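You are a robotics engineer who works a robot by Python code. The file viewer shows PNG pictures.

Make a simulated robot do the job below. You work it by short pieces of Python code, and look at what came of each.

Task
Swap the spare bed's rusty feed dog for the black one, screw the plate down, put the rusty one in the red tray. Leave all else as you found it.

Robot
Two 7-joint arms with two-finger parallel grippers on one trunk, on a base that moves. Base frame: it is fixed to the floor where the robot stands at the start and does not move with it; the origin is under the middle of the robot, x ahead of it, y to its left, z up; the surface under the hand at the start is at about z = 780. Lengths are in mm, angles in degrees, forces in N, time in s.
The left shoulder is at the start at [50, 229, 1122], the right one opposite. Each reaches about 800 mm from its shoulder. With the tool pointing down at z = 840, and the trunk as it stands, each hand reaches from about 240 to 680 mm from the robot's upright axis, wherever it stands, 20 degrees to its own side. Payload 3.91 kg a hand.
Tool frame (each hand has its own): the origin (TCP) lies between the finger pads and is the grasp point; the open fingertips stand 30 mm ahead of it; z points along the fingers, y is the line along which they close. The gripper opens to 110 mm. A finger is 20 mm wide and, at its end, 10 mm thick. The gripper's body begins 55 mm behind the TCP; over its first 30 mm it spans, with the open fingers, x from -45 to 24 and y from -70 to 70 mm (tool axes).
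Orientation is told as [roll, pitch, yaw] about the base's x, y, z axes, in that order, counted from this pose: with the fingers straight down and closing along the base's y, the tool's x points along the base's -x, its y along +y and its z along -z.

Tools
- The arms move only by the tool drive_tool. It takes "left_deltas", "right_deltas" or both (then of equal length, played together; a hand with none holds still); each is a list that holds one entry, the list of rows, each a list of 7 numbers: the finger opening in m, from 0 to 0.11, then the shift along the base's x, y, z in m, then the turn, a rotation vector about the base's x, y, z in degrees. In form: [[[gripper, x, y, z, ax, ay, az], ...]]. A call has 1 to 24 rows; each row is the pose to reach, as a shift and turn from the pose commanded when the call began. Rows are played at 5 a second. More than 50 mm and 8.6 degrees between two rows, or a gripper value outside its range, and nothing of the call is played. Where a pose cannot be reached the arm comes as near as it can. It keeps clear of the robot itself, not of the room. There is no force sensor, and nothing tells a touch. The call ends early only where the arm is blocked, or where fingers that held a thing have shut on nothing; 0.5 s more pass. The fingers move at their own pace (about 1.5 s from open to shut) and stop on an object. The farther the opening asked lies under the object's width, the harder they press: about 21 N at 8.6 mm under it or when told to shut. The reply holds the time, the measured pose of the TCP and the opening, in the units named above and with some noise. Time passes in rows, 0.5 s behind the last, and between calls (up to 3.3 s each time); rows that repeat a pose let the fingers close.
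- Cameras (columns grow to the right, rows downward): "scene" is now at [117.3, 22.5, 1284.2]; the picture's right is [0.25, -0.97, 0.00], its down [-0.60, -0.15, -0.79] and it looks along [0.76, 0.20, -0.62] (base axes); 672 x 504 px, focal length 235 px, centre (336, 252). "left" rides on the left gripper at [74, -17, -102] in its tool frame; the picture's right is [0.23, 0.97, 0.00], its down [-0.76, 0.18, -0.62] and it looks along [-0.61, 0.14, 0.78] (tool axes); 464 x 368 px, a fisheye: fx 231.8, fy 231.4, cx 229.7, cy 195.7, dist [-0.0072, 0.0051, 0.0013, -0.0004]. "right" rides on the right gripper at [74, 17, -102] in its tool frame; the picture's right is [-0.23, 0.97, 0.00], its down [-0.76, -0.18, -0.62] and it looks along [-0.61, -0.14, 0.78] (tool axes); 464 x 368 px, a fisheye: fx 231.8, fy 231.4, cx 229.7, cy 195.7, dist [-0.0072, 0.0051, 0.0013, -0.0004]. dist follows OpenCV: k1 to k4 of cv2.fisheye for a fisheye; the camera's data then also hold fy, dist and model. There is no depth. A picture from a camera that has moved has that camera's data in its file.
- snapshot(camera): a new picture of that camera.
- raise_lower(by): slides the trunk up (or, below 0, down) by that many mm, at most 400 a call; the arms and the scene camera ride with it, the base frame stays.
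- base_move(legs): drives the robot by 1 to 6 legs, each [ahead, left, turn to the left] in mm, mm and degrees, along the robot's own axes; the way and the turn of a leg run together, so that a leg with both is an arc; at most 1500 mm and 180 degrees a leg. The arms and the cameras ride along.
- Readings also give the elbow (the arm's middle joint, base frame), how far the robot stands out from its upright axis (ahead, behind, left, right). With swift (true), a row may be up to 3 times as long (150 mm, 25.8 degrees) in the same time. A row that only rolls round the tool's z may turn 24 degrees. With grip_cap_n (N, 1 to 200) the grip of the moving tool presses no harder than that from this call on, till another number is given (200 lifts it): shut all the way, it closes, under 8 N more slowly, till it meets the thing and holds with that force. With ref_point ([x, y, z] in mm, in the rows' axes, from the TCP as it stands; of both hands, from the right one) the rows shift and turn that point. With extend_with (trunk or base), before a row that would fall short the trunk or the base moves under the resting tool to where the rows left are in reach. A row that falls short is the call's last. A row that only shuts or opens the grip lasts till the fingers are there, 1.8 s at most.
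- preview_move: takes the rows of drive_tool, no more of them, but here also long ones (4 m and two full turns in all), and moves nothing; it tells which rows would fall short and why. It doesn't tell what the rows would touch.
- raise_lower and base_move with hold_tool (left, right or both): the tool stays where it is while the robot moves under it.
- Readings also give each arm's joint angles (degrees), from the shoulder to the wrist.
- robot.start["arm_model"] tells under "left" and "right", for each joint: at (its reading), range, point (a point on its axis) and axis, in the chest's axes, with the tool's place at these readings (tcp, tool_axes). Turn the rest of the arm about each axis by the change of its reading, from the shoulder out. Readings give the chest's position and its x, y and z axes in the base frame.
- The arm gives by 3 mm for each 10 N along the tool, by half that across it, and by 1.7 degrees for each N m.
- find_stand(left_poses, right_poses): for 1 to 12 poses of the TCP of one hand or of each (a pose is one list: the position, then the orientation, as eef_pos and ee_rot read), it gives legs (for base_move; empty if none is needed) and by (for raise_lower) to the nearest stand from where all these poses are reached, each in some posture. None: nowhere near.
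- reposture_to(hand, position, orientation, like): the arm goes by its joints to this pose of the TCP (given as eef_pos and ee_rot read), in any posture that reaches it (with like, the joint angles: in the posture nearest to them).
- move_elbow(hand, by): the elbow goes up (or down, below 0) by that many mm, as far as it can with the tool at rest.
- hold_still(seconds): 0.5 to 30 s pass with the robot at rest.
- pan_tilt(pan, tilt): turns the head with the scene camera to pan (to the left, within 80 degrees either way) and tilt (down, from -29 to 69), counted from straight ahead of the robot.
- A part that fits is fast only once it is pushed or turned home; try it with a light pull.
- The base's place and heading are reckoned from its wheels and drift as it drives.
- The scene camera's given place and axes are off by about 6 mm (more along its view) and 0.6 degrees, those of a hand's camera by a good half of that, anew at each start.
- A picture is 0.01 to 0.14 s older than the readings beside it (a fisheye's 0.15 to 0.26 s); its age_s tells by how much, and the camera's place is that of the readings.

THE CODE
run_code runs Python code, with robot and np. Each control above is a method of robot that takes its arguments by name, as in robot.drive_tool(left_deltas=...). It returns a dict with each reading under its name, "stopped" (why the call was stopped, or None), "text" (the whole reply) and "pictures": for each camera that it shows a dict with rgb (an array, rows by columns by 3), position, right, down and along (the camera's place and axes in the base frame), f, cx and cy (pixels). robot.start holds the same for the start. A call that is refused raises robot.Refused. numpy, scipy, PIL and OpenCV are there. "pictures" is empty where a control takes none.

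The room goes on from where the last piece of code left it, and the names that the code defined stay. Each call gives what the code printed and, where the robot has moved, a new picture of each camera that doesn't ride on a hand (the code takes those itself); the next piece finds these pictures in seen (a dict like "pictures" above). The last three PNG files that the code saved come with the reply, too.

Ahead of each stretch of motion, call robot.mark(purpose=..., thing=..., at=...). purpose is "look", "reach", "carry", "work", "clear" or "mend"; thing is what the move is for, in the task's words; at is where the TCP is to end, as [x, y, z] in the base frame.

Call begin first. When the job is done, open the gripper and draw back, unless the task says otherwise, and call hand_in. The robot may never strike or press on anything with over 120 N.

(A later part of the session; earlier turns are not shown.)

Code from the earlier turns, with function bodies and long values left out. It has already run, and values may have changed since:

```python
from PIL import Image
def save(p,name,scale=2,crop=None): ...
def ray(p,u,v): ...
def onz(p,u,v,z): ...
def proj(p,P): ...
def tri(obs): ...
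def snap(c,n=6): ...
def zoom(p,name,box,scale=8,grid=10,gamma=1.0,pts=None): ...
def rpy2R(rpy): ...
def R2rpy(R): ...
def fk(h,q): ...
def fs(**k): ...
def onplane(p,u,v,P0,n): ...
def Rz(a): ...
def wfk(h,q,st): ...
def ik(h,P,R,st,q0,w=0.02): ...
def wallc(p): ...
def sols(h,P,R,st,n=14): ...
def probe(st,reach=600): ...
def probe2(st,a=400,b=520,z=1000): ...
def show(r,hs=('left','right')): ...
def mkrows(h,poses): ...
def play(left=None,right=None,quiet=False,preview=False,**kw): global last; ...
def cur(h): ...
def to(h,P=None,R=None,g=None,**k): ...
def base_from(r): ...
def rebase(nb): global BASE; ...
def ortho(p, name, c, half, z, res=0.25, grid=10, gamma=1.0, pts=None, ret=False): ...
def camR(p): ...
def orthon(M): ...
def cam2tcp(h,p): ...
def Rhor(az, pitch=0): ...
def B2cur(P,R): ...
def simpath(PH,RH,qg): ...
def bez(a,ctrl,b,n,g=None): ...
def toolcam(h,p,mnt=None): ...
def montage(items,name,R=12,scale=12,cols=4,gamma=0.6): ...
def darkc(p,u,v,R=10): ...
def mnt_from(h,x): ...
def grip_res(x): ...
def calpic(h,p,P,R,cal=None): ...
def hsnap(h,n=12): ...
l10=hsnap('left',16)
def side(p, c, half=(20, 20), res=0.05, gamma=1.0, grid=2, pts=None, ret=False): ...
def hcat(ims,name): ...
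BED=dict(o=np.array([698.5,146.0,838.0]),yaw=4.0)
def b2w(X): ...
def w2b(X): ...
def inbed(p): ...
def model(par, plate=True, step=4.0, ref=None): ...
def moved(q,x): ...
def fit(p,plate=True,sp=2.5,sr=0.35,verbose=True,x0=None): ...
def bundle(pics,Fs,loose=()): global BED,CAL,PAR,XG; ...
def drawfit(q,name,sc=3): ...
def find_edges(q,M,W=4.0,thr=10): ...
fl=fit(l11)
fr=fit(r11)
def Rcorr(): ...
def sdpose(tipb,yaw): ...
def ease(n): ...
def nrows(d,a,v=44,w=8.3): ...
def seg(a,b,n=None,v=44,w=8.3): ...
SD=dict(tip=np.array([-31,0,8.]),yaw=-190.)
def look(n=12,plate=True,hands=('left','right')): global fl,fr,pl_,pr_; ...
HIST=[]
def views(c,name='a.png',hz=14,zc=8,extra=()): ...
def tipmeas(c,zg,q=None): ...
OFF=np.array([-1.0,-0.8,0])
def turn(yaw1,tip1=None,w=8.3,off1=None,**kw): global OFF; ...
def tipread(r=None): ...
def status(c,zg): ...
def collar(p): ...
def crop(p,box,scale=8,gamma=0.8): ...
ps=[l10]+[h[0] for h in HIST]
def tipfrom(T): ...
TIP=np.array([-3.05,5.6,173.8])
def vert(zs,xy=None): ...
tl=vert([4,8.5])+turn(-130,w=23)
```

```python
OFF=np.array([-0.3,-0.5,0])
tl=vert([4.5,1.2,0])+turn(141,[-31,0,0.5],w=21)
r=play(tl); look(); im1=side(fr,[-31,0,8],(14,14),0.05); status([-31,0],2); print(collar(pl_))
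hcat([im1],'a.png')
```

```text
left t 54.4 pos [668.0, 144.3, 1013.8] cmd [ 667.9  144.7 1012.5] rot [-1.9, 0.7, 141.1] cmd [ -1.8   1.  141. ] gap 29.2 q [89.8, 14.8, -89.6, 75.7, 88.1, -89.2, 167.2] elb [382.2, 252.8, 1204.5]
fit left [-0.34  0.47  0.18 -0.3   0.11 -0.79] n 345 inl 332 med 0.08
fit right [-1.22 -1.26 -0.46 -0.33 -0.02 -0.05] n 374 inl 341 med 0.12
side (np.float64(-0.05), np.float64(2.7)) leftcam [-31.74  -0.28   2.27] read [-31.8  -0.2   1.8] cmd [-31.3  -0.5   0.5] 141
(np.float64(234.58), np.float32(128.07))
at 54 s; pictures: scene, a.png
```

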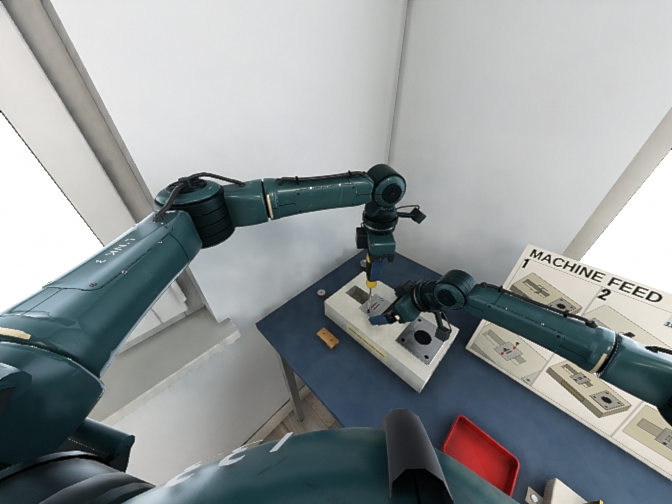

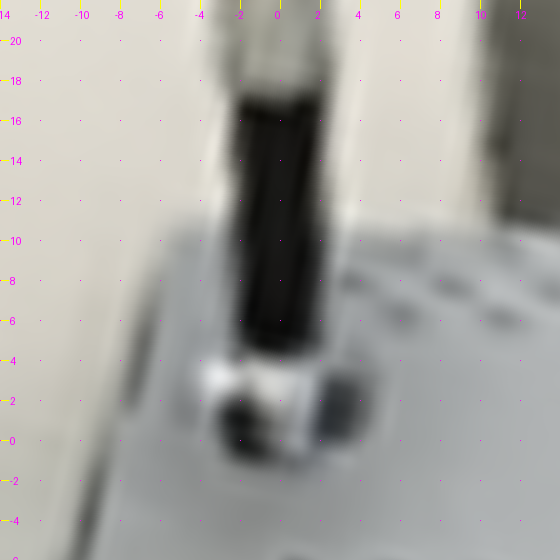

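```python
r=play(vert([5,8.7,9])); look(); status([-31,0],9)
hcat([side(fr,[-31,0,10],(14,14),0.05)],'a.png')
```

```text
left t 55.4 pos [668.2, 143.8, 1021.6] cmd [ 667.9  144.7 1021. ] rot [-2.1, 0.8, 140.9] cmd [ -1.8   1.  141. ] gap 29.2 q [91.4, 14.9, -90.4, 75.6, 89.5, -89.0, 166.9] elb [385.0, 255.1, 1208.3]
fit left [ 0.49  1.59 -0.77 -0.1  -0.01 -0.06] n 328 inl 315 med 0.06
fit right [-1.29 -1.19 -0.27 -0.33 -0.03  0.  ] n 378 inl 352 med 0.12
side (np.float64(1.25), np.float64(9.2)) leftcam [-30.33   0.83   8.86] read [-31.   -0.5   9.6] cmd [-31.3  -0.5   9. ] 141
at 55 s; pictures: scene, a.png
```

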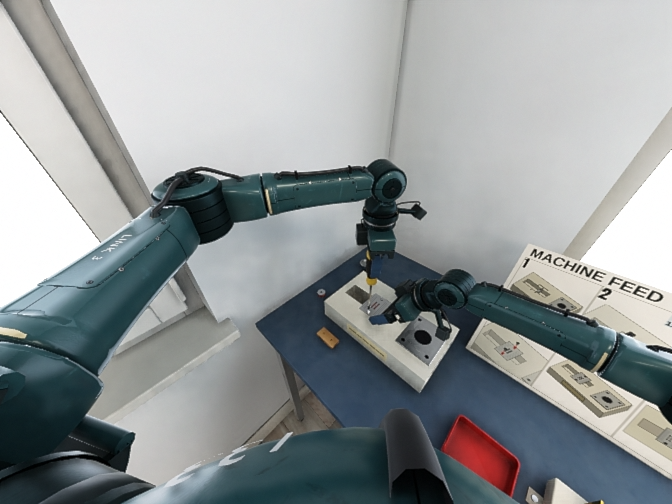

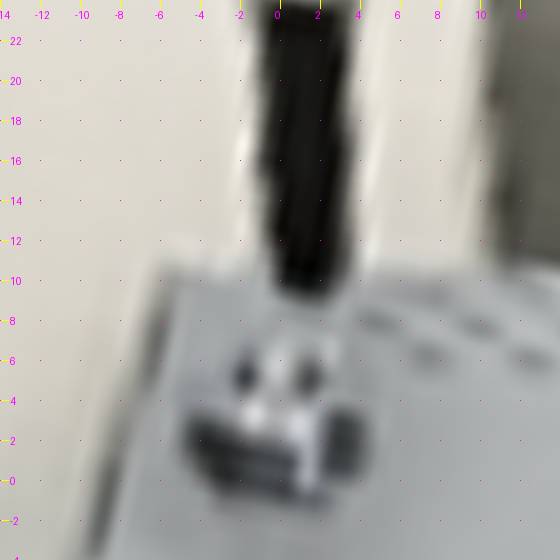

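```python
def tipest(c,zg):
    T=fl['tcpb'][0]+fl['tcpb'][1]@TIP
    try:
        u,z=tipmeas(c,zg); d=np.r_[c,0]-fr['position']; d[2]=0; d/=np.linalg.norm(d); rt=np.array([d[1],-d[0],0])
        du=u-(T-np.r_[c,0])@rt
        if abs(du)<2.5: T=T+rt*du*0.7
    except Exception as ex: print('no side view',ex)
    return T
def aim(c,zg,gain=0.8):
    global OFF
    T=tipest(c,zg); e=T[:2]-c; print('aim err',e.round(2),'z',T[2].round(2))
    if np.linalg.norm(e)>3.5: raise RuntimeError('far off')
    OFF=OFF-np.r_[e,0]*gain
def unscrew_cycle(c,zs,y0=-133,y1=141):
    # zs: seated tip height at the start
    play(turn(y0,w=23),quiet=True); look(8); aim(np.array(c,float),SD['tip'][2])
    tl=vert([zs+2,zs-1.5,zs-2.5])+turn(y1,[c[0],c[1],zs-1.8],w=22)+vert([zs+3,zs+6.7,zs+7])
    print(len(tl)); r=play(tl,quiet=True); look(12); status(c,zs+7); print(collar(pl_),r['left_finger_gap'],r['left_joint angles'][6])
    return side(fr,[c[0],c[1],10],(10,14),0.05)
ims=[side(fr,[-31,0,10],(10,14),0.05)]
ims.append(unscrew_cycle([-31,0],2.5)); hcat(ims,'a.png')
```

```text
fit left [ 1.61  0.36 -0.55  0.08  0.22 -0.23] n 361 inl 353 med 0.09
fit right [-1.37 -1.21 -0.18 -0.34 -0.05 -0.03] n 371 inl 348 med 0.11
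aim err [-0.02 -0.1 ] z 8.81
22
fit left [ 0.17  0.77 -0.69 -0.15 -0.05 -0.03] n 332 inl 316 med 0.07
fit right [-1.38 -1.32 -0.25 -0.34 -0.02 -0.05] n 372 inl 339 med 0.13
side (np.float64(0.9), np.float64(9.5)) leftcam [-31.39   0.4    9.24] read [-32.1   0.4   9.8] cmd [-31.3  -0.4   9.5] 141
(np.float64(234.31), np.float32(127.75)) 29.2 166.5
at 64 s; pictures: scene, a.png
```

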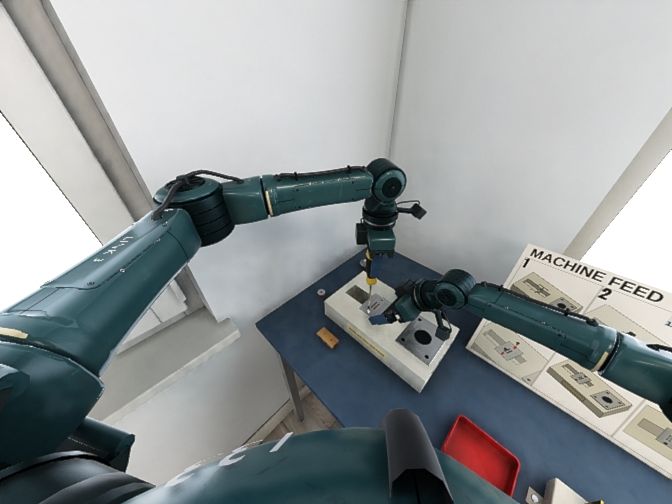

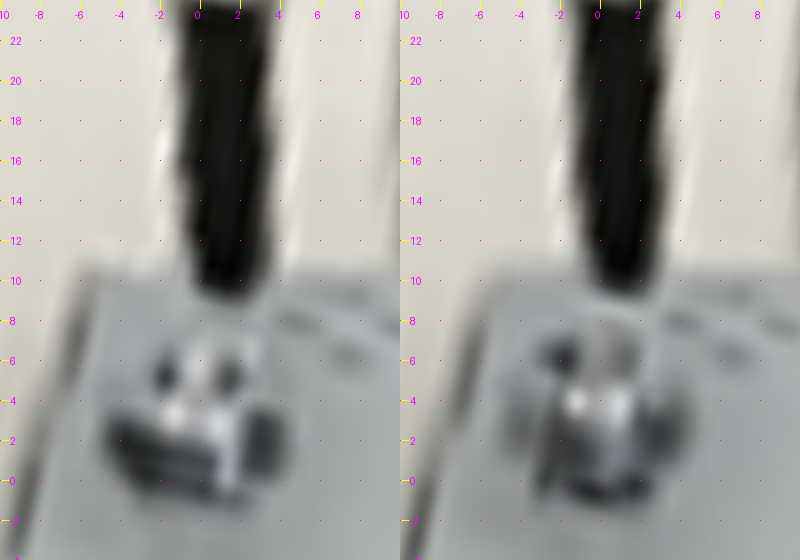

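```python
ims.append(unscrew_cycle([-31,0],3.3)); hcat(ims,'a.png')
```

```text
fit left [0.17 0.84 0.16 0.21 0.32 1.09] n 364 inl 336 med 0.09
fit right [-1.41 -1.37 -0.29 -0.33 -0.03 -0.07] n 369 inl 338 med 0.13
aim err [-0.57  0.49] z 9.19
22
fit left [-1.12  1.88 -2.68 -0.38 -0.04  0.  ] n 339 inl 315 med 0.08
fit right [-1.2  -1.31 -0.42 -0.33  0.   -0.05] n 368 inl 341 med 0.12
side (np.float64(1.65), np.float64(8.6)) leftcam [-30.51   0.8    8.06] read [-29.8   0.8  10.8] cmd [-30.8  -0.8  10.3] 141
(np.float64(234.1), np.float32(128.18)) 29.1 167.1
at 71 s; pictures: scene, a.png
```

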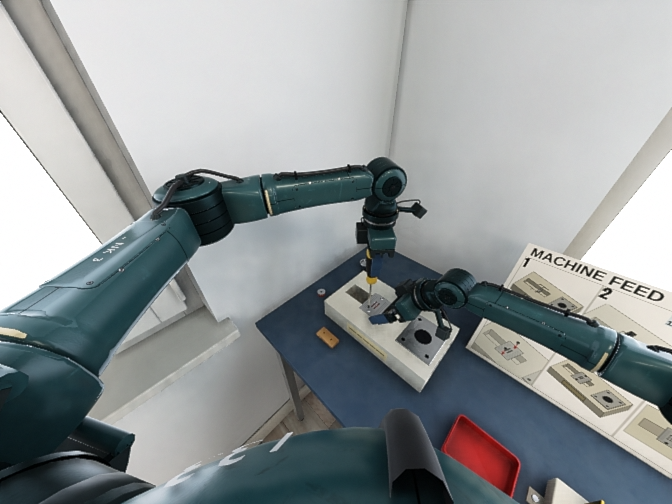

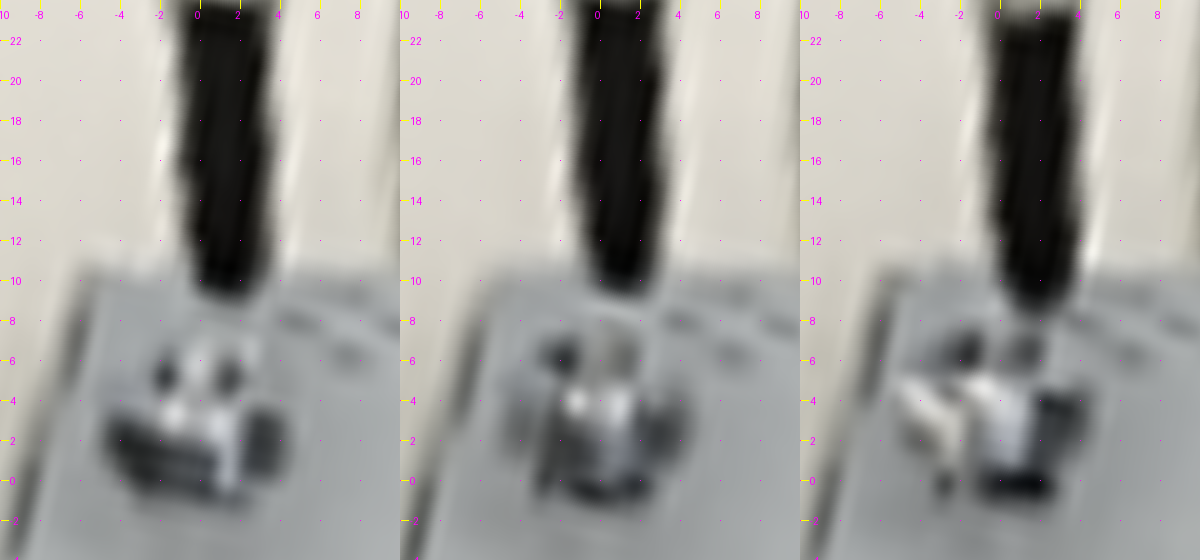

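```python
ims.append(unscrew_cycle([-31,0],3.9)); hcat(ims[-3:],'a.png')
```

```text
fit left [ 0.13  0.63 -0.28  0.2   0.41  0.98] n 365 inl 347 med 0.09
fit right [-1.4  -1.37 -0.35 -0.33 -0.03 -0.06] n 373 inl 343 med 0.12
aim err [-0.58 -1.29] z 10.29
22
fit left [-0.19  2.19 -1.55 -0.51 -0.01  0.  ] n 352 inl 321 med 0.09
fit right [-1.38 -1.43 -0.54 -0.34 -0.05 -0.1 ] n 369 inl 343 med 0.13
side (np.float64(2.1), np.float64(8.7)) leftcam [-29.78   1.56   9.11] read [-30.    2.1  10.8] cmd [-30.4   0.2  10.9] 141
(np.float64(233.95), np.float32(128.26)) 29.1 166.8
at 79 s; pictures: scene, a.png
```

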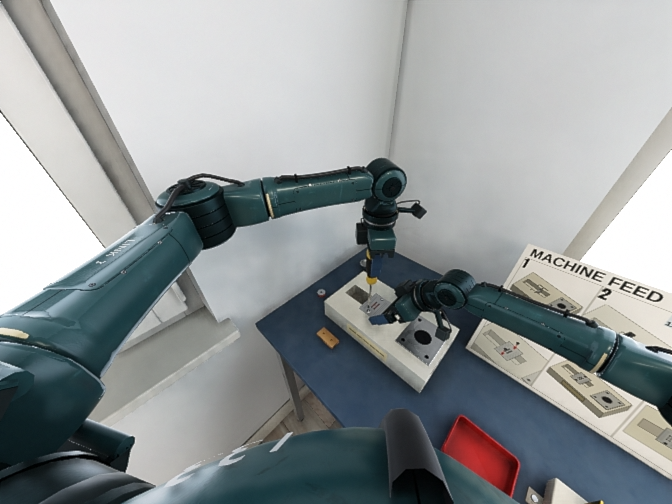

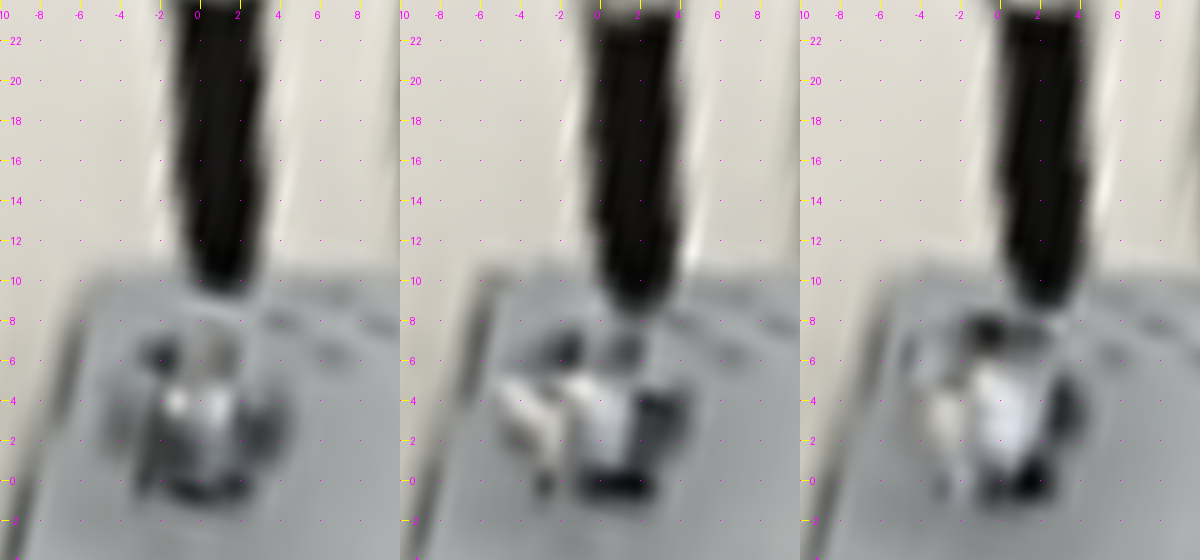

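```python
def tipsolve(n,c):
    A=[];b=[]
    for p,f,p2,f2,sd in HIST[-n:]:
        if np.linalg.norm(sd['tip'][:2]-c)>3: continue
        T=f['tcpb'][0]+f['tcpb'][1]@TIP
        try: u,z=tipmeas(c,T[2],f2)
        except Exception: continue
        d=np.r_[c,0]-f2['position']; d[2]=0; d/=np.linalg.norm(d); rt=np.array([d[1],-d[0],0])
        du=u-(T-np.r_[c,0])@rt; A.append((rt@f['tcpb'][1])[:2]); b.append(du); print('  yaw',sd['yaw'],'du',round(du,2),'dz',round(z-T[2],2),collar(p))
    A+=[[.4,0],[0,.4]]; b+=[0,0]
    return np.linalg.lstsq(np.array(A),np.array(b),rcond=None)[0]
d=tipsolve(6,np.array([-31.,0])); print(d)
TIP[:2]+=d; AXD=TIP.copy(); OFF=np.array([0.2,-0.5,0]); print(TIP)
ims.append(unscrew_cycle([-31,0],4.5)); hcat(ims[-3:],'a.png')
```

```text
yaw -133 du -0.36 dz 0.8 (np.float64(234.28), np.float32(128.19))
  yaw 141 du 1.25 dz 0.3 (np.float64(234.31), np.float32(127.75))
  yaw -133 du -0.59 dz 0.9 (np.float64(234.07), np.float32(128.18))
  yaw 141 du 1.09 dz 0.6 (np.float64(234.1), np.float32(128.18))
  yaw -133 du -1.02 dz 0.2 (np.float64(233.88), np.float32(128.37))
  yaw 141 du 0.75 dz -0.4 (np.float64(233.95), np.float32(128.26))
[ 0.13820179 -1.18569164]
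[ -2.91179821   4.41430836 173.8       ]
fit left [0.28 0.65 0.01 0.23 0.38 1.32] n 360 inl 347 med 0.1
fit right [-1.28 -1.3  -0.34 -0.33 -0.02 -0.05] n 370 inl 344 med 0.12
aim err [-0.2  0.7] z 10.42
22
fit left [-0.1   0.68  0.2  -0.13 -0.07 -0.14] n 324 inl 314 med 0.07
fit right [-1.29 -1.52 -0.26 -0.32 -0.02 -0.06] n 369 inl 336 med 0.12
side (np.float64(2.75), np.float64(11.9)) leftcam [-29.09   0.01  11.59] read [-29.7  -0.1  11.1] cmd [-30.6  -1.1  11.5] 141
(np.float64(233.87), np.float32(128.2)) 29.1 166.5
at 87 s; pictures: scene, a.png
```

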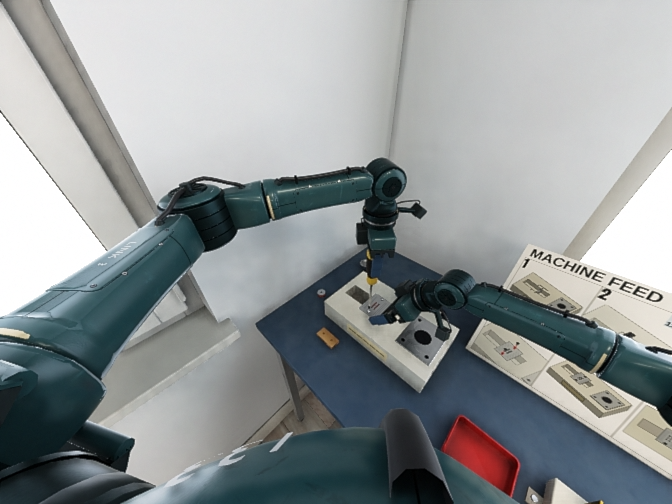

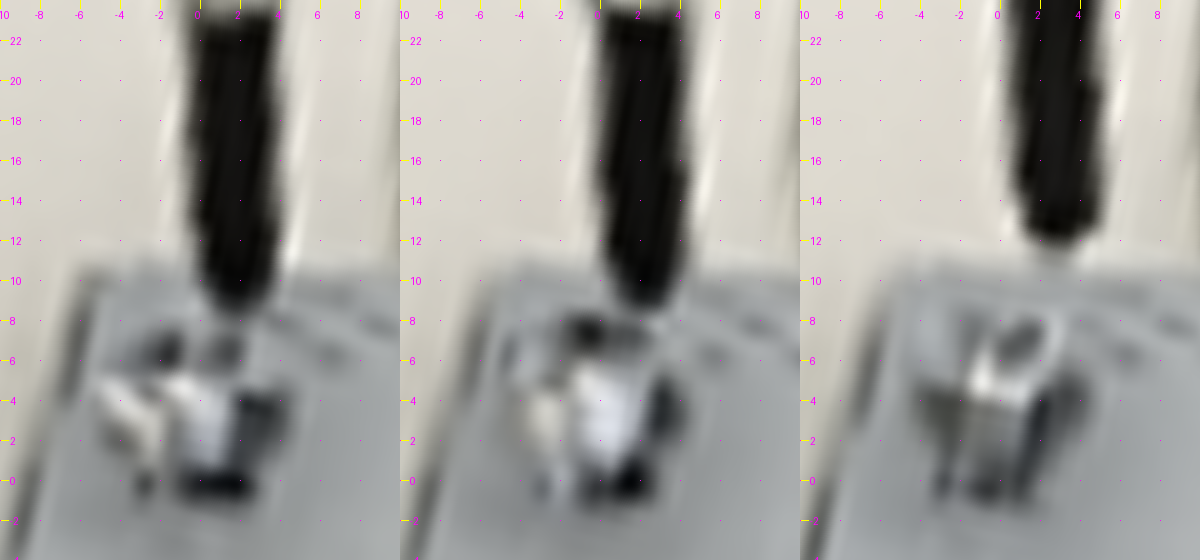

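```python
look(30)
sel=[h for h in HIST if h[4]['tip'][2]>7]
tiles=[side(h[3],[-31,0,4],(7,8),0.06) for h in sel]
print([(h[4]['yaw'],h[4]['tip'][2]) for h in sel])
def grid(tiles,name,cols):
    W,H=tiles[0].size; M=Image.new('RGB',(W*cols,H*((len(tiles)+cols-1)//cols)))
    for i,t in enumerate(tiles): M.paste(t,((i%cols)*W,(i//cols)*H))
    M.save(name)
grid(tiles,'a.png',6)
```

```text
fit left [-0.1   0.69  0.21 -0.13 -0.07 -0.13] n 324 inl 314 med 0.07
fit right [-1.3  -1.53 -0.26 -0.32 -0.02 -0.06] n 369 inl 336 med 0.12
[(-190.0, np.float64(8.0)), (-130, np.float64(8.5)), (141, np.float64(9.0)), (-133, np.float64(9.0)), (141, np.float64(9.5)), (-133, np.float64(9.5)), (141, np.float64(10.3)), (-133, np.float64(10.3)), (141, np.float64(10.9)), (-133, np.float64(10.9)), (141, np.float64(11.5)), (141, np.float64(11.5))]
at 87 s; pictures: a.png
```

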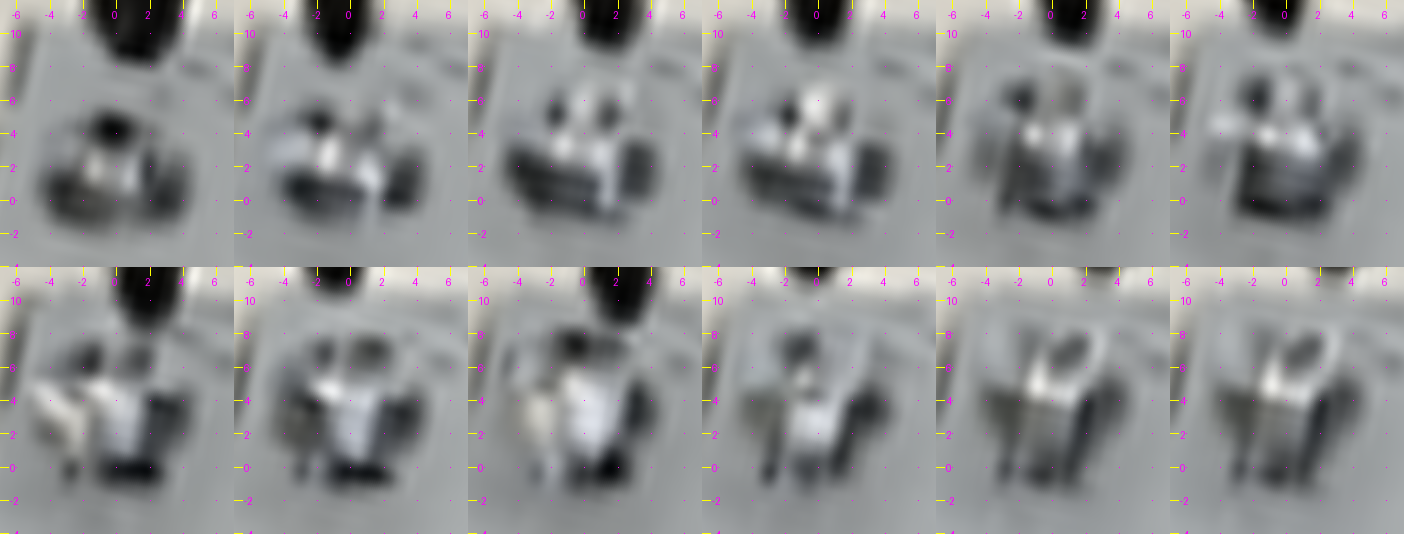

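```python
c=np.array([-31.,0]); zs=5.0
play(turn(-180,w=23,off1=[-0.3,-0.8,0]),quiet=True); look(12); aim(c,SD['tip'][2]); t1=side(fr,[-31,0,10],(10,14),0.05); status(c,11)
r=play(vert([zs+2,zs-1.5,zs-2.7])+turn(-20,[-31,0,zs-2.5],w=20,off1=[-0.3,-0.8,0]),quiet=True); look(12); status(c,zs); t2=side(fr,[-31,0,10],(10,14),0.05)
hcat([t1,t2,ortho(fl,None,c,(14,10),6,0.05,grid=2)],'a.png'); print(tipfrom([-31,0,5.3]))
```

```text
fit left [-0.78  1.55 -0.57  0.19  0.    1.65] n 389 inl 384 med 0.08
fit right [-1.21 -1.28  0.09 -0.31  0.   -0.03] n 371 inl 349 med 0.12
aim err [-0.27  0.49] z 11.5
side (np.float64(-0.15), np.float64(12.5)) leftcam [-31.44   0.47  11.5 ] read [-31.1   0.3  12.2] cmd [-31.1  -1.2  11.5] -180
fit left [ 0.07  3.21  0.42 -0.28  0.03 -0.4 ] n 294 inl 286 med 0.11
fit right [-1.14 -1.27 -0.4  -0.33  0.03 -0.03] n 370 inl 340 med 0.13
side (np.float64(-0.2), np.float64(4.2)) leftcam [-30.41   0.55   3.98] read [-30.1  -0.4   3.3] cmd [-31.3  -0.8   2.5] -20
[ -2.58958011   3.63233176 172.49913699]
at 93 s; pictures: scene, a.png
```

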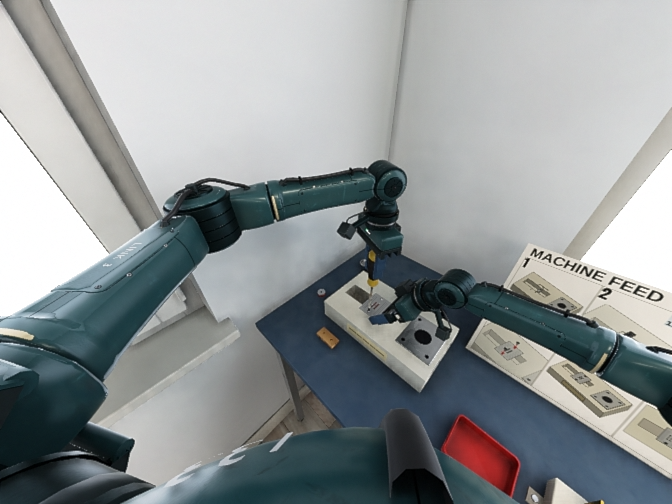

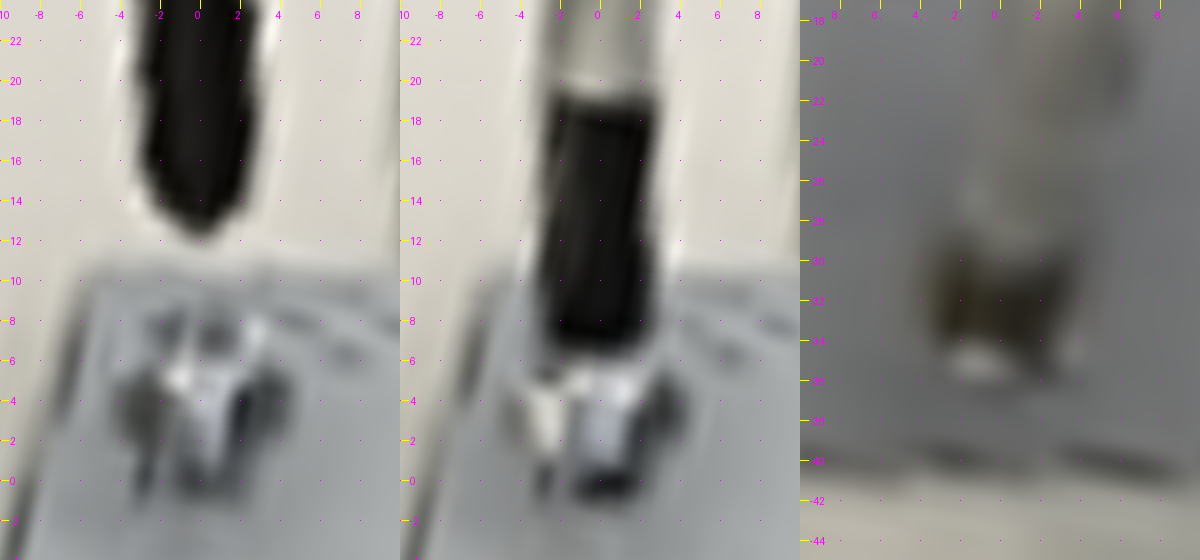

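```python
OFF=np.array([-0.6,-1.0,0])
r=play(vert([3.5,4.5,5.5,7,8.5,10,11.5,12.5,13,13.1]),quiet=True); look(16); status(c,13)
hcat([side(fr,[-31,0,12],(12,16),0.05),ortho(fl,None,c,(16,12),6,0.05,grid=2)],'a.png')
```

```text
fit left [-0.39  2.3  -0.31 -0.19 -0.1  -0.14] n 280 inl 274 med 0.1
fit right [-1.4  -1.35 -0.27 -0.32 -0.04 -0.05] n 367 inl 337 med 0.12
side (np.float64(-0.95), np.float64(12.7)) leftcam [-31.07   0.07  12.38] read [-31.2  -0.8  12.3] cmd [-31.6  -1.   13.1] -20
at 96 s; pictures: scene, a.png
```

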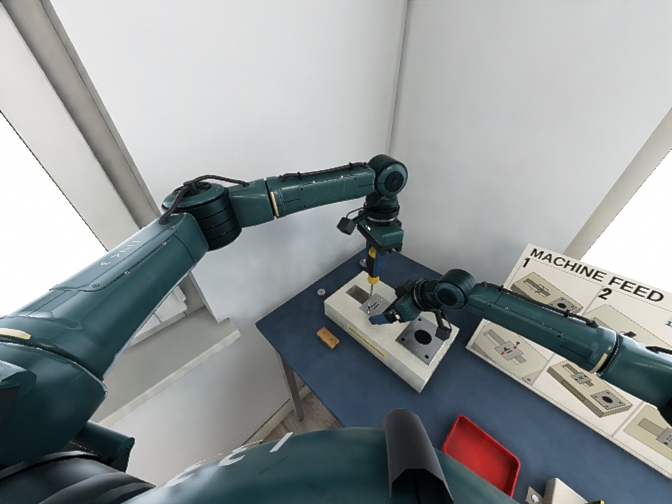

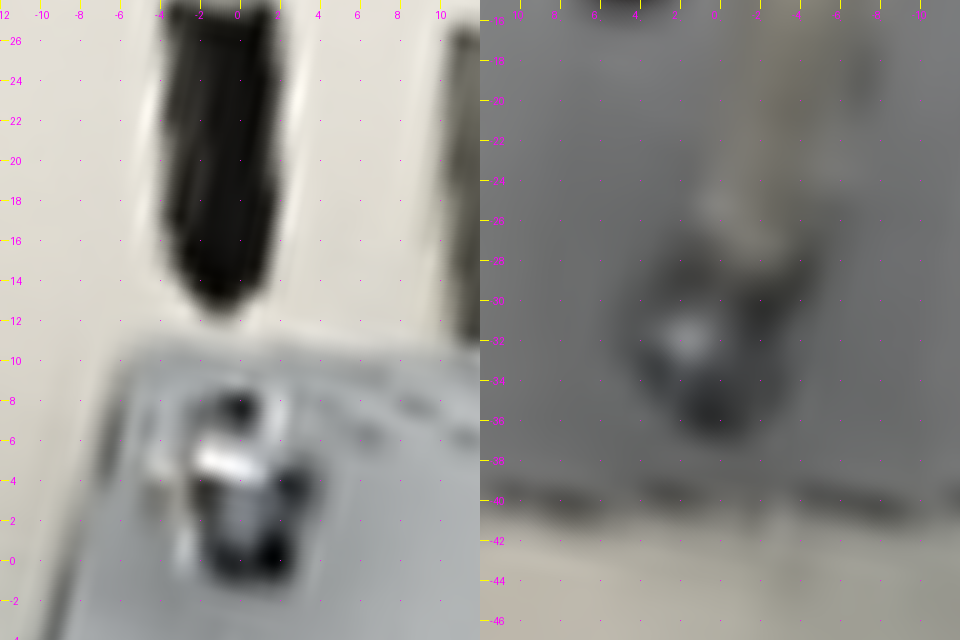

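```python
d=tipsolve(5,c); TIP[:2]+=d; AXD=TIP.copy(); print(TIP)
def travel(tip1,yaw1,hop=0,v=30,off1=None):
    # carry the tip with a slow roll, then finish the roll fast
    global OFF
    t0=SD['tip']+OFF
    if off1 is not None: OFF=np.array(off1,float)
    tip1=np.array(tip1,float); t1=tip1+OFF; y0=SD['yaw']
    n=nrows(np.linalg.norm(t1-t0)+hop,0,v); sg=np.sign(yaw1-y0); dy=min(abs(yaw1-y0),8*n)
    ys=y0+sg*dy*np.arange(1,n+1)/n
    out=[sdpose(t0+(t1-t0)*s+[0,0,hop*np.sin(np.pi*s)],y) for s,y in zip(ease(n),ys)]
    SD['tip']=tip1; SD['yaw']=ys[-1]
    if abs(yaw1-SD['yaw'])>0.01: out+=turn(yaw1,w=23)
    return out
c=np.array([31.,0])
robot.mark(purpose="work",thing="far plate screw",at=[float(x) for x in sdpose([31,0,1],-175)[0]])
tl=travel([31,0,8],-175,hop=4,off1=[-0.3,-0.8,0]); play(tl,preview=True)
r=play(tl); look(12); status(c,8); views([31,0,0],zc=10)
```

```text
yaw 141 du 0.84 dz 0.3 (np.float64(233.87), np.float32(128.2))
  yaw 141 du 0.84 dz 0.3 (np.float64(233.86), np.float32(128.2))
  yaw -180 du 0.24 dz 0.9 (np.float64(233.82), np.float32(128.11))
  yaw -20 du -0.89 dz 0.2 (np.float64(232.88), np.float32(128.4))
  yaw -20 du -0.94 dz 0.3 (np.float64(232.56), np.float32(128.37))
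[ -2.53201427   3.60942581 173.8       ]
11 rows: every row is in reach
left t 98.1 pos [729.5, 148.8, 1019.1] cmd [ 729.7  149.2 1019.9] rot [-1.5, 0.8, -175.1] cmd [  -1.2    0.8 -175. ] gap 29.0 q [89.7, 0.9, -87.7, 49.2, 86.5, -91.3, -161.6] elb [431.6, 192.7, 1201.8]
fit left [0.76 0.37 0.68 0.17 0.05 0.11] n 278 inl 274 med 0.07
fit right [-1.39 -1.31 -0.4  -0.32 -0.03 -0.06] n 372 inl 340 med 0.12
side (np.float64(-0.5), np.float64(8.9)) leftcam [31.31  1.13  8.13] read [30.3 -0.3  7.2] cmd [30.7 -0.8  8. ] -175
at 98 s; pictures: scene, a.png
```

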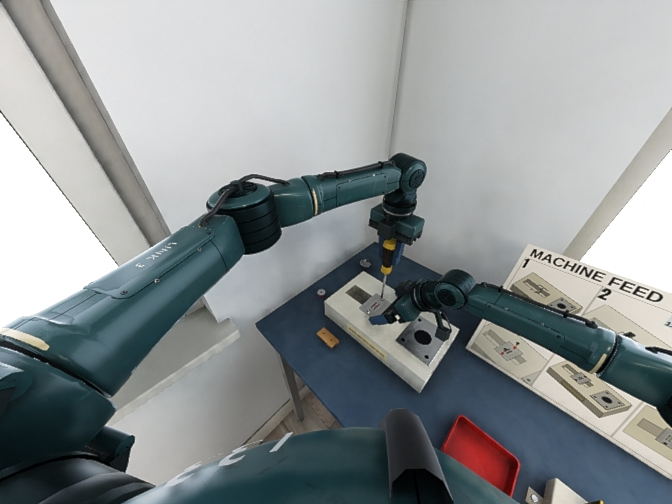

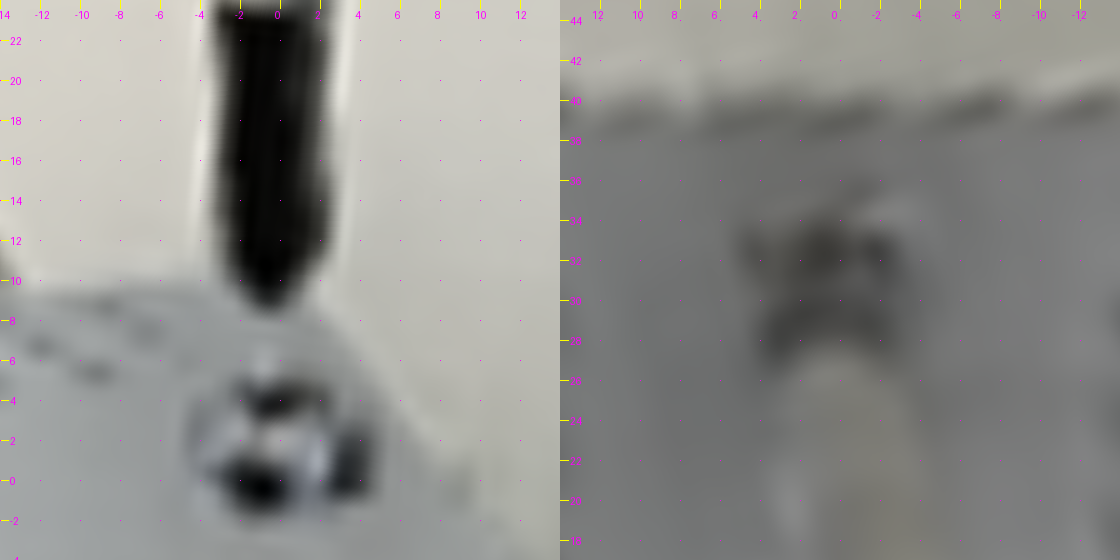

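```python
aim(c,8)
tl=vert([4,0.5,-1.2])+turn(152,[31,0,-0.8],w=20); print(len(tl))
r=play(tl); look(12); status(c,2); print(collar(pl_),tipfrom([31,0,2]))
views([31,0,0])
```

```text
aim err [-0.02  1.22] z 8.13
23
left t 103.1 pos [730.4, 147.7, 1014.3] cmd [ 729.8  148.3 1011.1] rot [-1.3, 0.6, 152.0] cmd [ -1.2   0.8 152. ] gap 29.0 q [87.0, 1.0, -83.6, 49.6, 82.5, -92.2, 165.4] elb [433.3, 199.4, 1192.4]
fit left [-0.92  1.23 -0.94 -0.1  -0.09 -0.38] n 253 inl 248 med 0.07
fit right [-1.54 -1.26 -0.29 -0.33 -0.03 -0.04] n 372 inl 346 med 0.13
side (np.float64(0.05), np.float64(2.0)) leftcam [30.39 -0.63  1.32] read [30.8 -1.7  2.4] cmd [30.7 -1.8 -0.8] 152
(np.float64(233.9), np.float32(127.5)) [ -2.35072189   2.73259576 173.13704152]
at 103 s; pictures: scene, a.png
```

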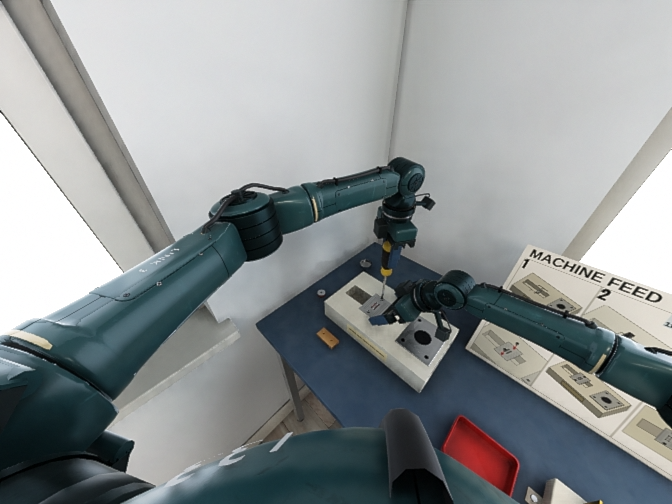

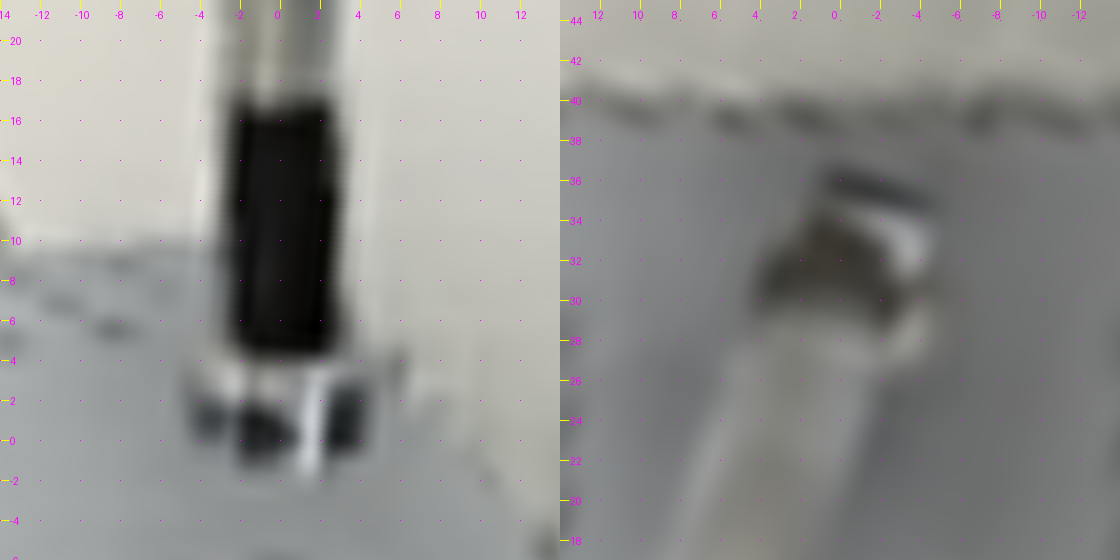

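```python
TIP=np.array([-2.45,3.1,173.5]); AXD=TIP.copy()
def stroke(c,zs,y0,y1,dz,press=2.5,w=21):
    c=np.array(c,float)
    r=play(vert([zs+2,zs+6.5])+turn(y0,w=23),quiet=True)
    if r['stopped']: raise RuntimeError('stopped')
    look(8); aim(c,zs+6.5)
    r=play(vert([zs+2.5,zs-1,zs-press])+turn(y1,[c[0],c[1],zs+dz-press],w=w),quiet=True)
    if r['stopped']: raise RuntimeError('stopped')
    look(12); status(c,zs+dz); print(collar(pl_),r['left_finger_gap'],r['left_joint angles'],tipfrom([c[0],c[1],zs+dz]).round(2))
    return side(fr,[c[0],c[1],10],(8,14),0.05)
_fit=fit
def fit(p,plate=True,verbose=False,**k): return _fit(p,plate,verbose=verbose,**k)
ims=[side(fr,[31,0,10],(8,14),0.05)]
for zs in (1.9,2.5,3.1):
    ims.append(stroke(c,zs,-123,153,0.6))
    u,z=tipmeas(c,zs)
    if abs(u)>1 or abs(z-zs-0.6)>0.8: print('unexpected'); break
hcat(ims,'a.png')
```

```text
aim err [ 0.11 -0.55] z 8.24
side (np.float64(0.15), np.float64(2.6)) leftcam [30.35 -0.05  2.16] read [30.  -0.9  2. ] cmd [30.6 -1.3  0. ] 153
(np.float64(233.71), np.float32(127.29)) 29.0 [86.8, 1.3, -82.7, 50.2, 81.9, -92.5, 166.4] [ -1.93   2.7  173.17]
aim err [-0.53 -1.5 ] z 8.83
side (np.float64(0.05), np.float64(3.5)) leftcam [30.34 -0.2   2.88] read [30.4 -0.9  3.5] cmd [31.1 -0.1  0.6] 153
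(np.float64(233.56), np.float32(127.57)) 29.0 [87.3, 1.1, -83.4, 49.4, 82.9, -92.4, 166.3] [ -1.99   2.58 173.3 ]
aim err [0.6  0.88] z 8.73
side (np.float64(0.15), np.float64(3.8)) leftcam [30.31 -0.2   3.36] read [30.4 -1.2  3.2] cmd [30.6 -0.8  1.2] 153
(np.float64(233.59), np.float32(127.17)) 29.0 [87.1, 0.9, -82.5, 49.2, 82.1, -93.0, 166.3] [ -1.97   2.55 173.17]
at 126 s; pictures: scene, a.png
```

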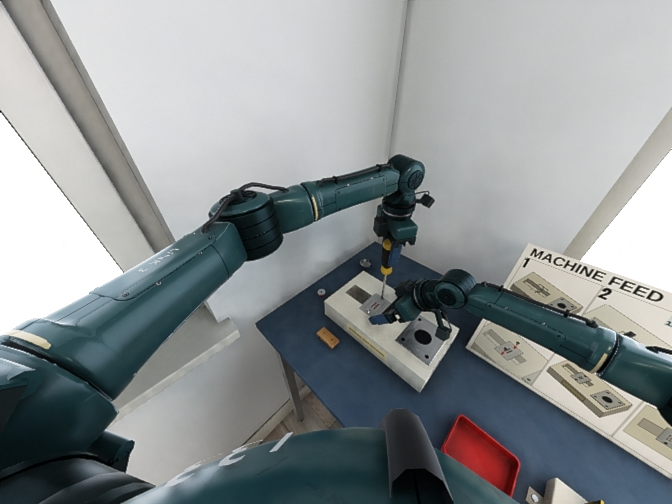

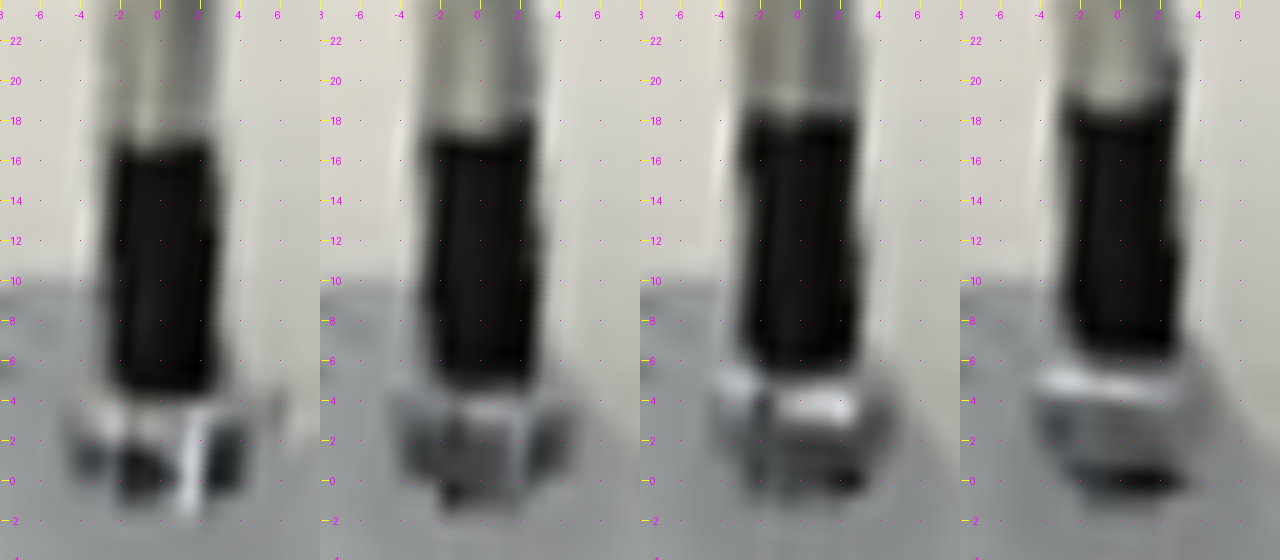

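```python
TIP=np.array([-2.1,2.7,173.3]); AXD=TIP.copy()
ims.append(stroke(c,3.7,-123,156,0.55,press=2.2)); hcat(ims[-3:]+[side(fr,[-31,0,10],(8,14),0.05)],'a.png')
```

```text
aim err [-0.69 -0.51] z 9.81
side (np.float64(0.15), np.float64(4.55)) leftcam [30.77 -0.24  4.25] read [31.6 -2.   5. ] cmd [31.1 -0.4  2. ] 156
(np.float64(233.24), np.float32(128.04)) 29.0 [86.6, 0.7, -81.3, 48.8, 81.1, -93.7, 168.6] [ -2.01   2.38 173.31]
at 134 s; pictures: scene, a.png
```

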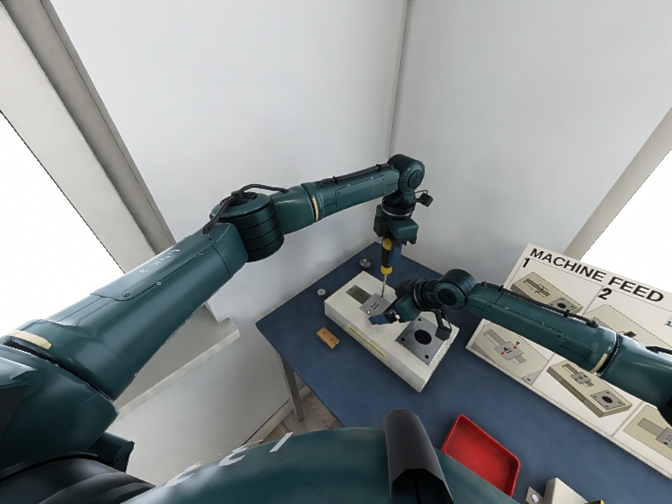

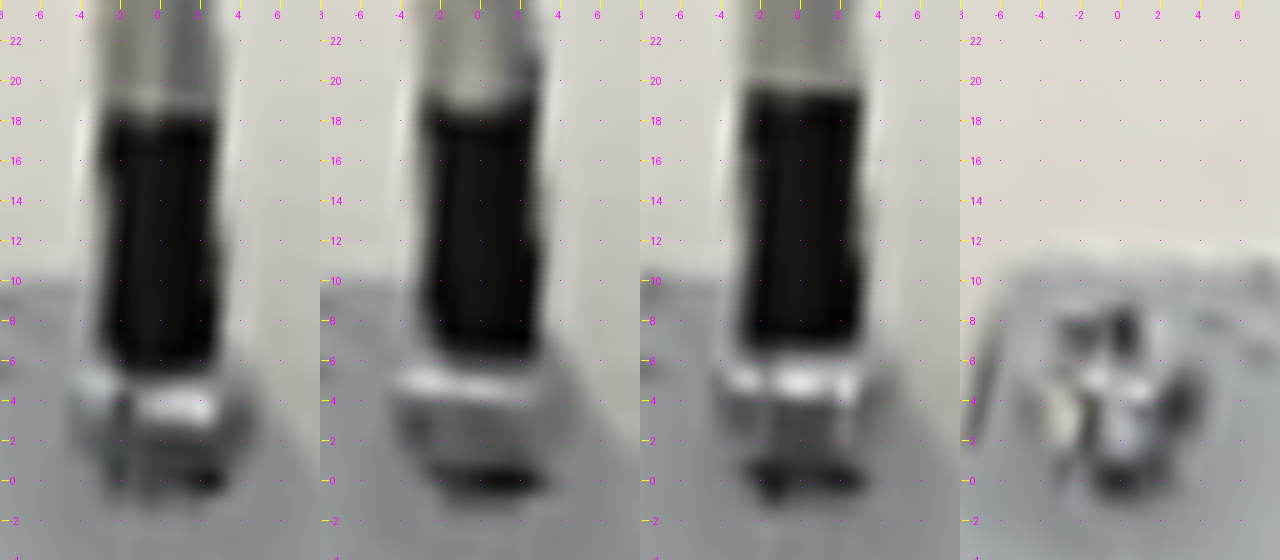

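```python
ims.append(stroke(c,4.4,-29,152,0.1,press=2.0)); hcat(ims[-3:]+[side(fr,[-31,0,10],(8,14),0.05)],'a.png')
```

```text
aim err [ 1.32 -0.68] z 11.43
side (np.float64(-0.05), np.float64(4.7)) leftcam [30.58  0.06  4.23] read [30.9 -1.8  5. ] cmd [30.1  0.1  2.5] 152
(np.float64(233.19), np.float32(127.82)) 29.0 [86.5, 1.3, -81.2, 50.0, 81.0, -93.4, 165.1] [ -1.72   2.51 173.03]
at 140 s; pictures: scene, a.png
```

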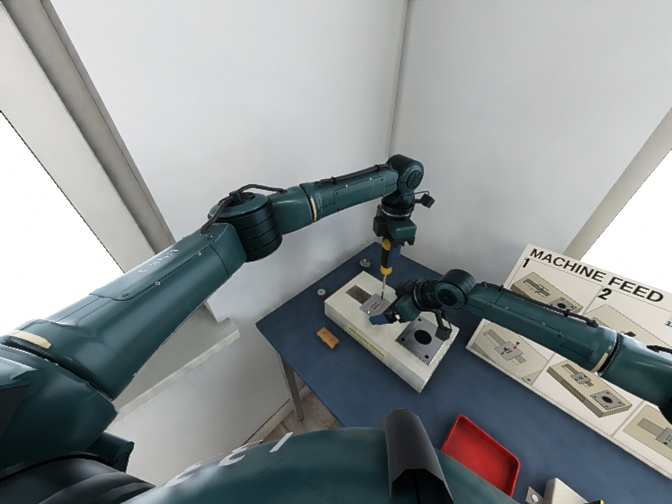

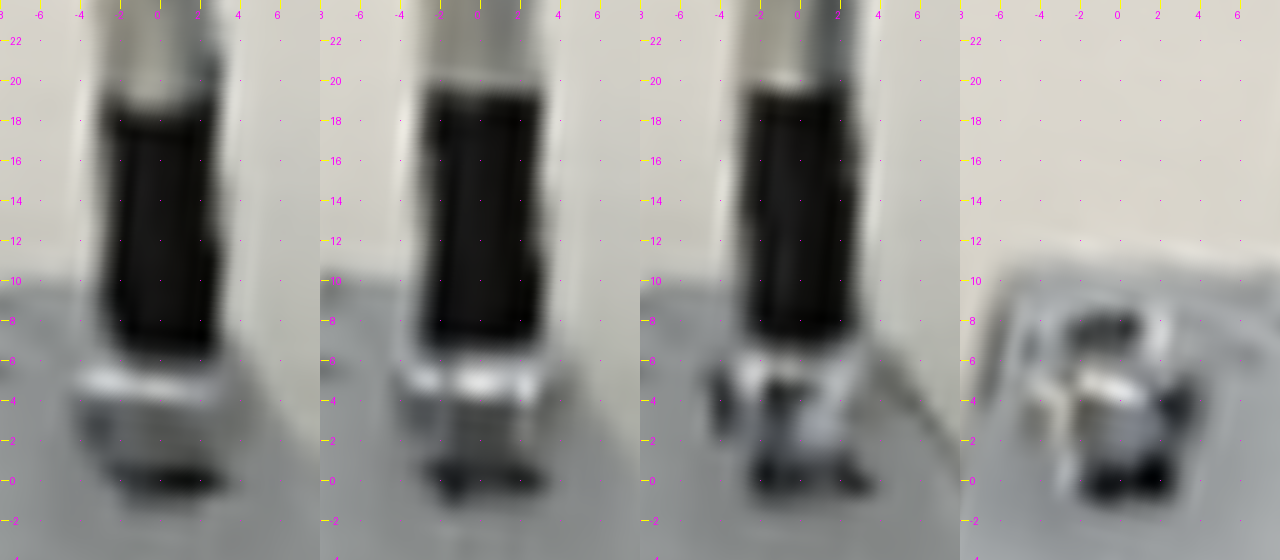

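```python
def eseg(h,P1,rpy1,g,hop=0,n=None,start=None,rpy0=None):
    a=start or cur(h); e0=R2rpy(a[1]) if rpy0 is None else np.array(rpy0,float); e1=np.array(rpy1,float); P1=np.array(P1,float)
    n=max(n or 0,nrows(np.linalg.norm(P1-a[0])+hop,np.linalg.norm(e1-e0)))
    return [(a[0]+(P1-a[0])*s+[0,0,hop*np.sin(np.pi*s)],rpy2R(e0+(e1-e0)*s),g) for s in ease(n)]
BY=BED['yaw']
robot.mark(purpose="clear",thing="far plate screw",at=[float(x) for x in sdpose([-10,150,45],152)[0]])
OFF=np.array([-0.3,-0.4,0])
tl=vert([4,6,9,15,24]); tl+=travel([-10,150,45],152,v=42)
play(tl,preview=True); r=play(tl)
rV=hsnap('right',16); fV=fit(rV)
robot.mark(purpose="reach",thing="plate",at=[float(x) for x in b2w([0,0,24])])
tr=eseg('right',b2w([0,0,50]),[0,0,BY],74,hop=8); play(right=tr,preview=True)
r=play(right=tr); print(r['chest position'])
pr_=hsnap('right',16); fr=fit(pr_,verbose=True); print(fr['tcpb'][0],R2rpy(fr['tcpb'][1]))
save(pr_,'a.png',2.5); hcat([side(fV,[-31,0,5],(8,10),0.05),side(fV,[31,0,5],(8,10),0.05)],'b.png')
```

```text
11 rows: every row is in reach
left t 142.9 pos [677.1, 295.8, 1056.6] cmd [ 677.2  296.  1056.4] rot [-0.8, 0.6, 151.7] cmd [ -0.9   0.7 152. ] gap 29.0 q [90.9, 16.5, -81.0, 49.0, 84.1, -96.5, 149.2] elb [378.2, 258.2, 1206.8]
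15 rows: every row is in reach
right t 146.3 pos [698.7, 149.3, 887.6] cmd [699.1 147.7 888.1] rot [-0.1, 0.0, 4.7] cmd [0.  0.  4.4] gap 74.0 q [67.8, -4.8, -70.3, 46.0, 59.5, -89.2, 77.3] elb [641.5, -144.8, 1089.4]
[257.7, -184.7, 1202.0]
fit right [ 1.69  0.86 -0.18 -0.02  0.32 -0.03] n 516 inl 509 med 0.13
[ 0.67817405  2.49464439 48.94148923] [-0.10379385  0.35883578  0.15582074]
at 146 s; pictures: scene, a.png, b.png
```

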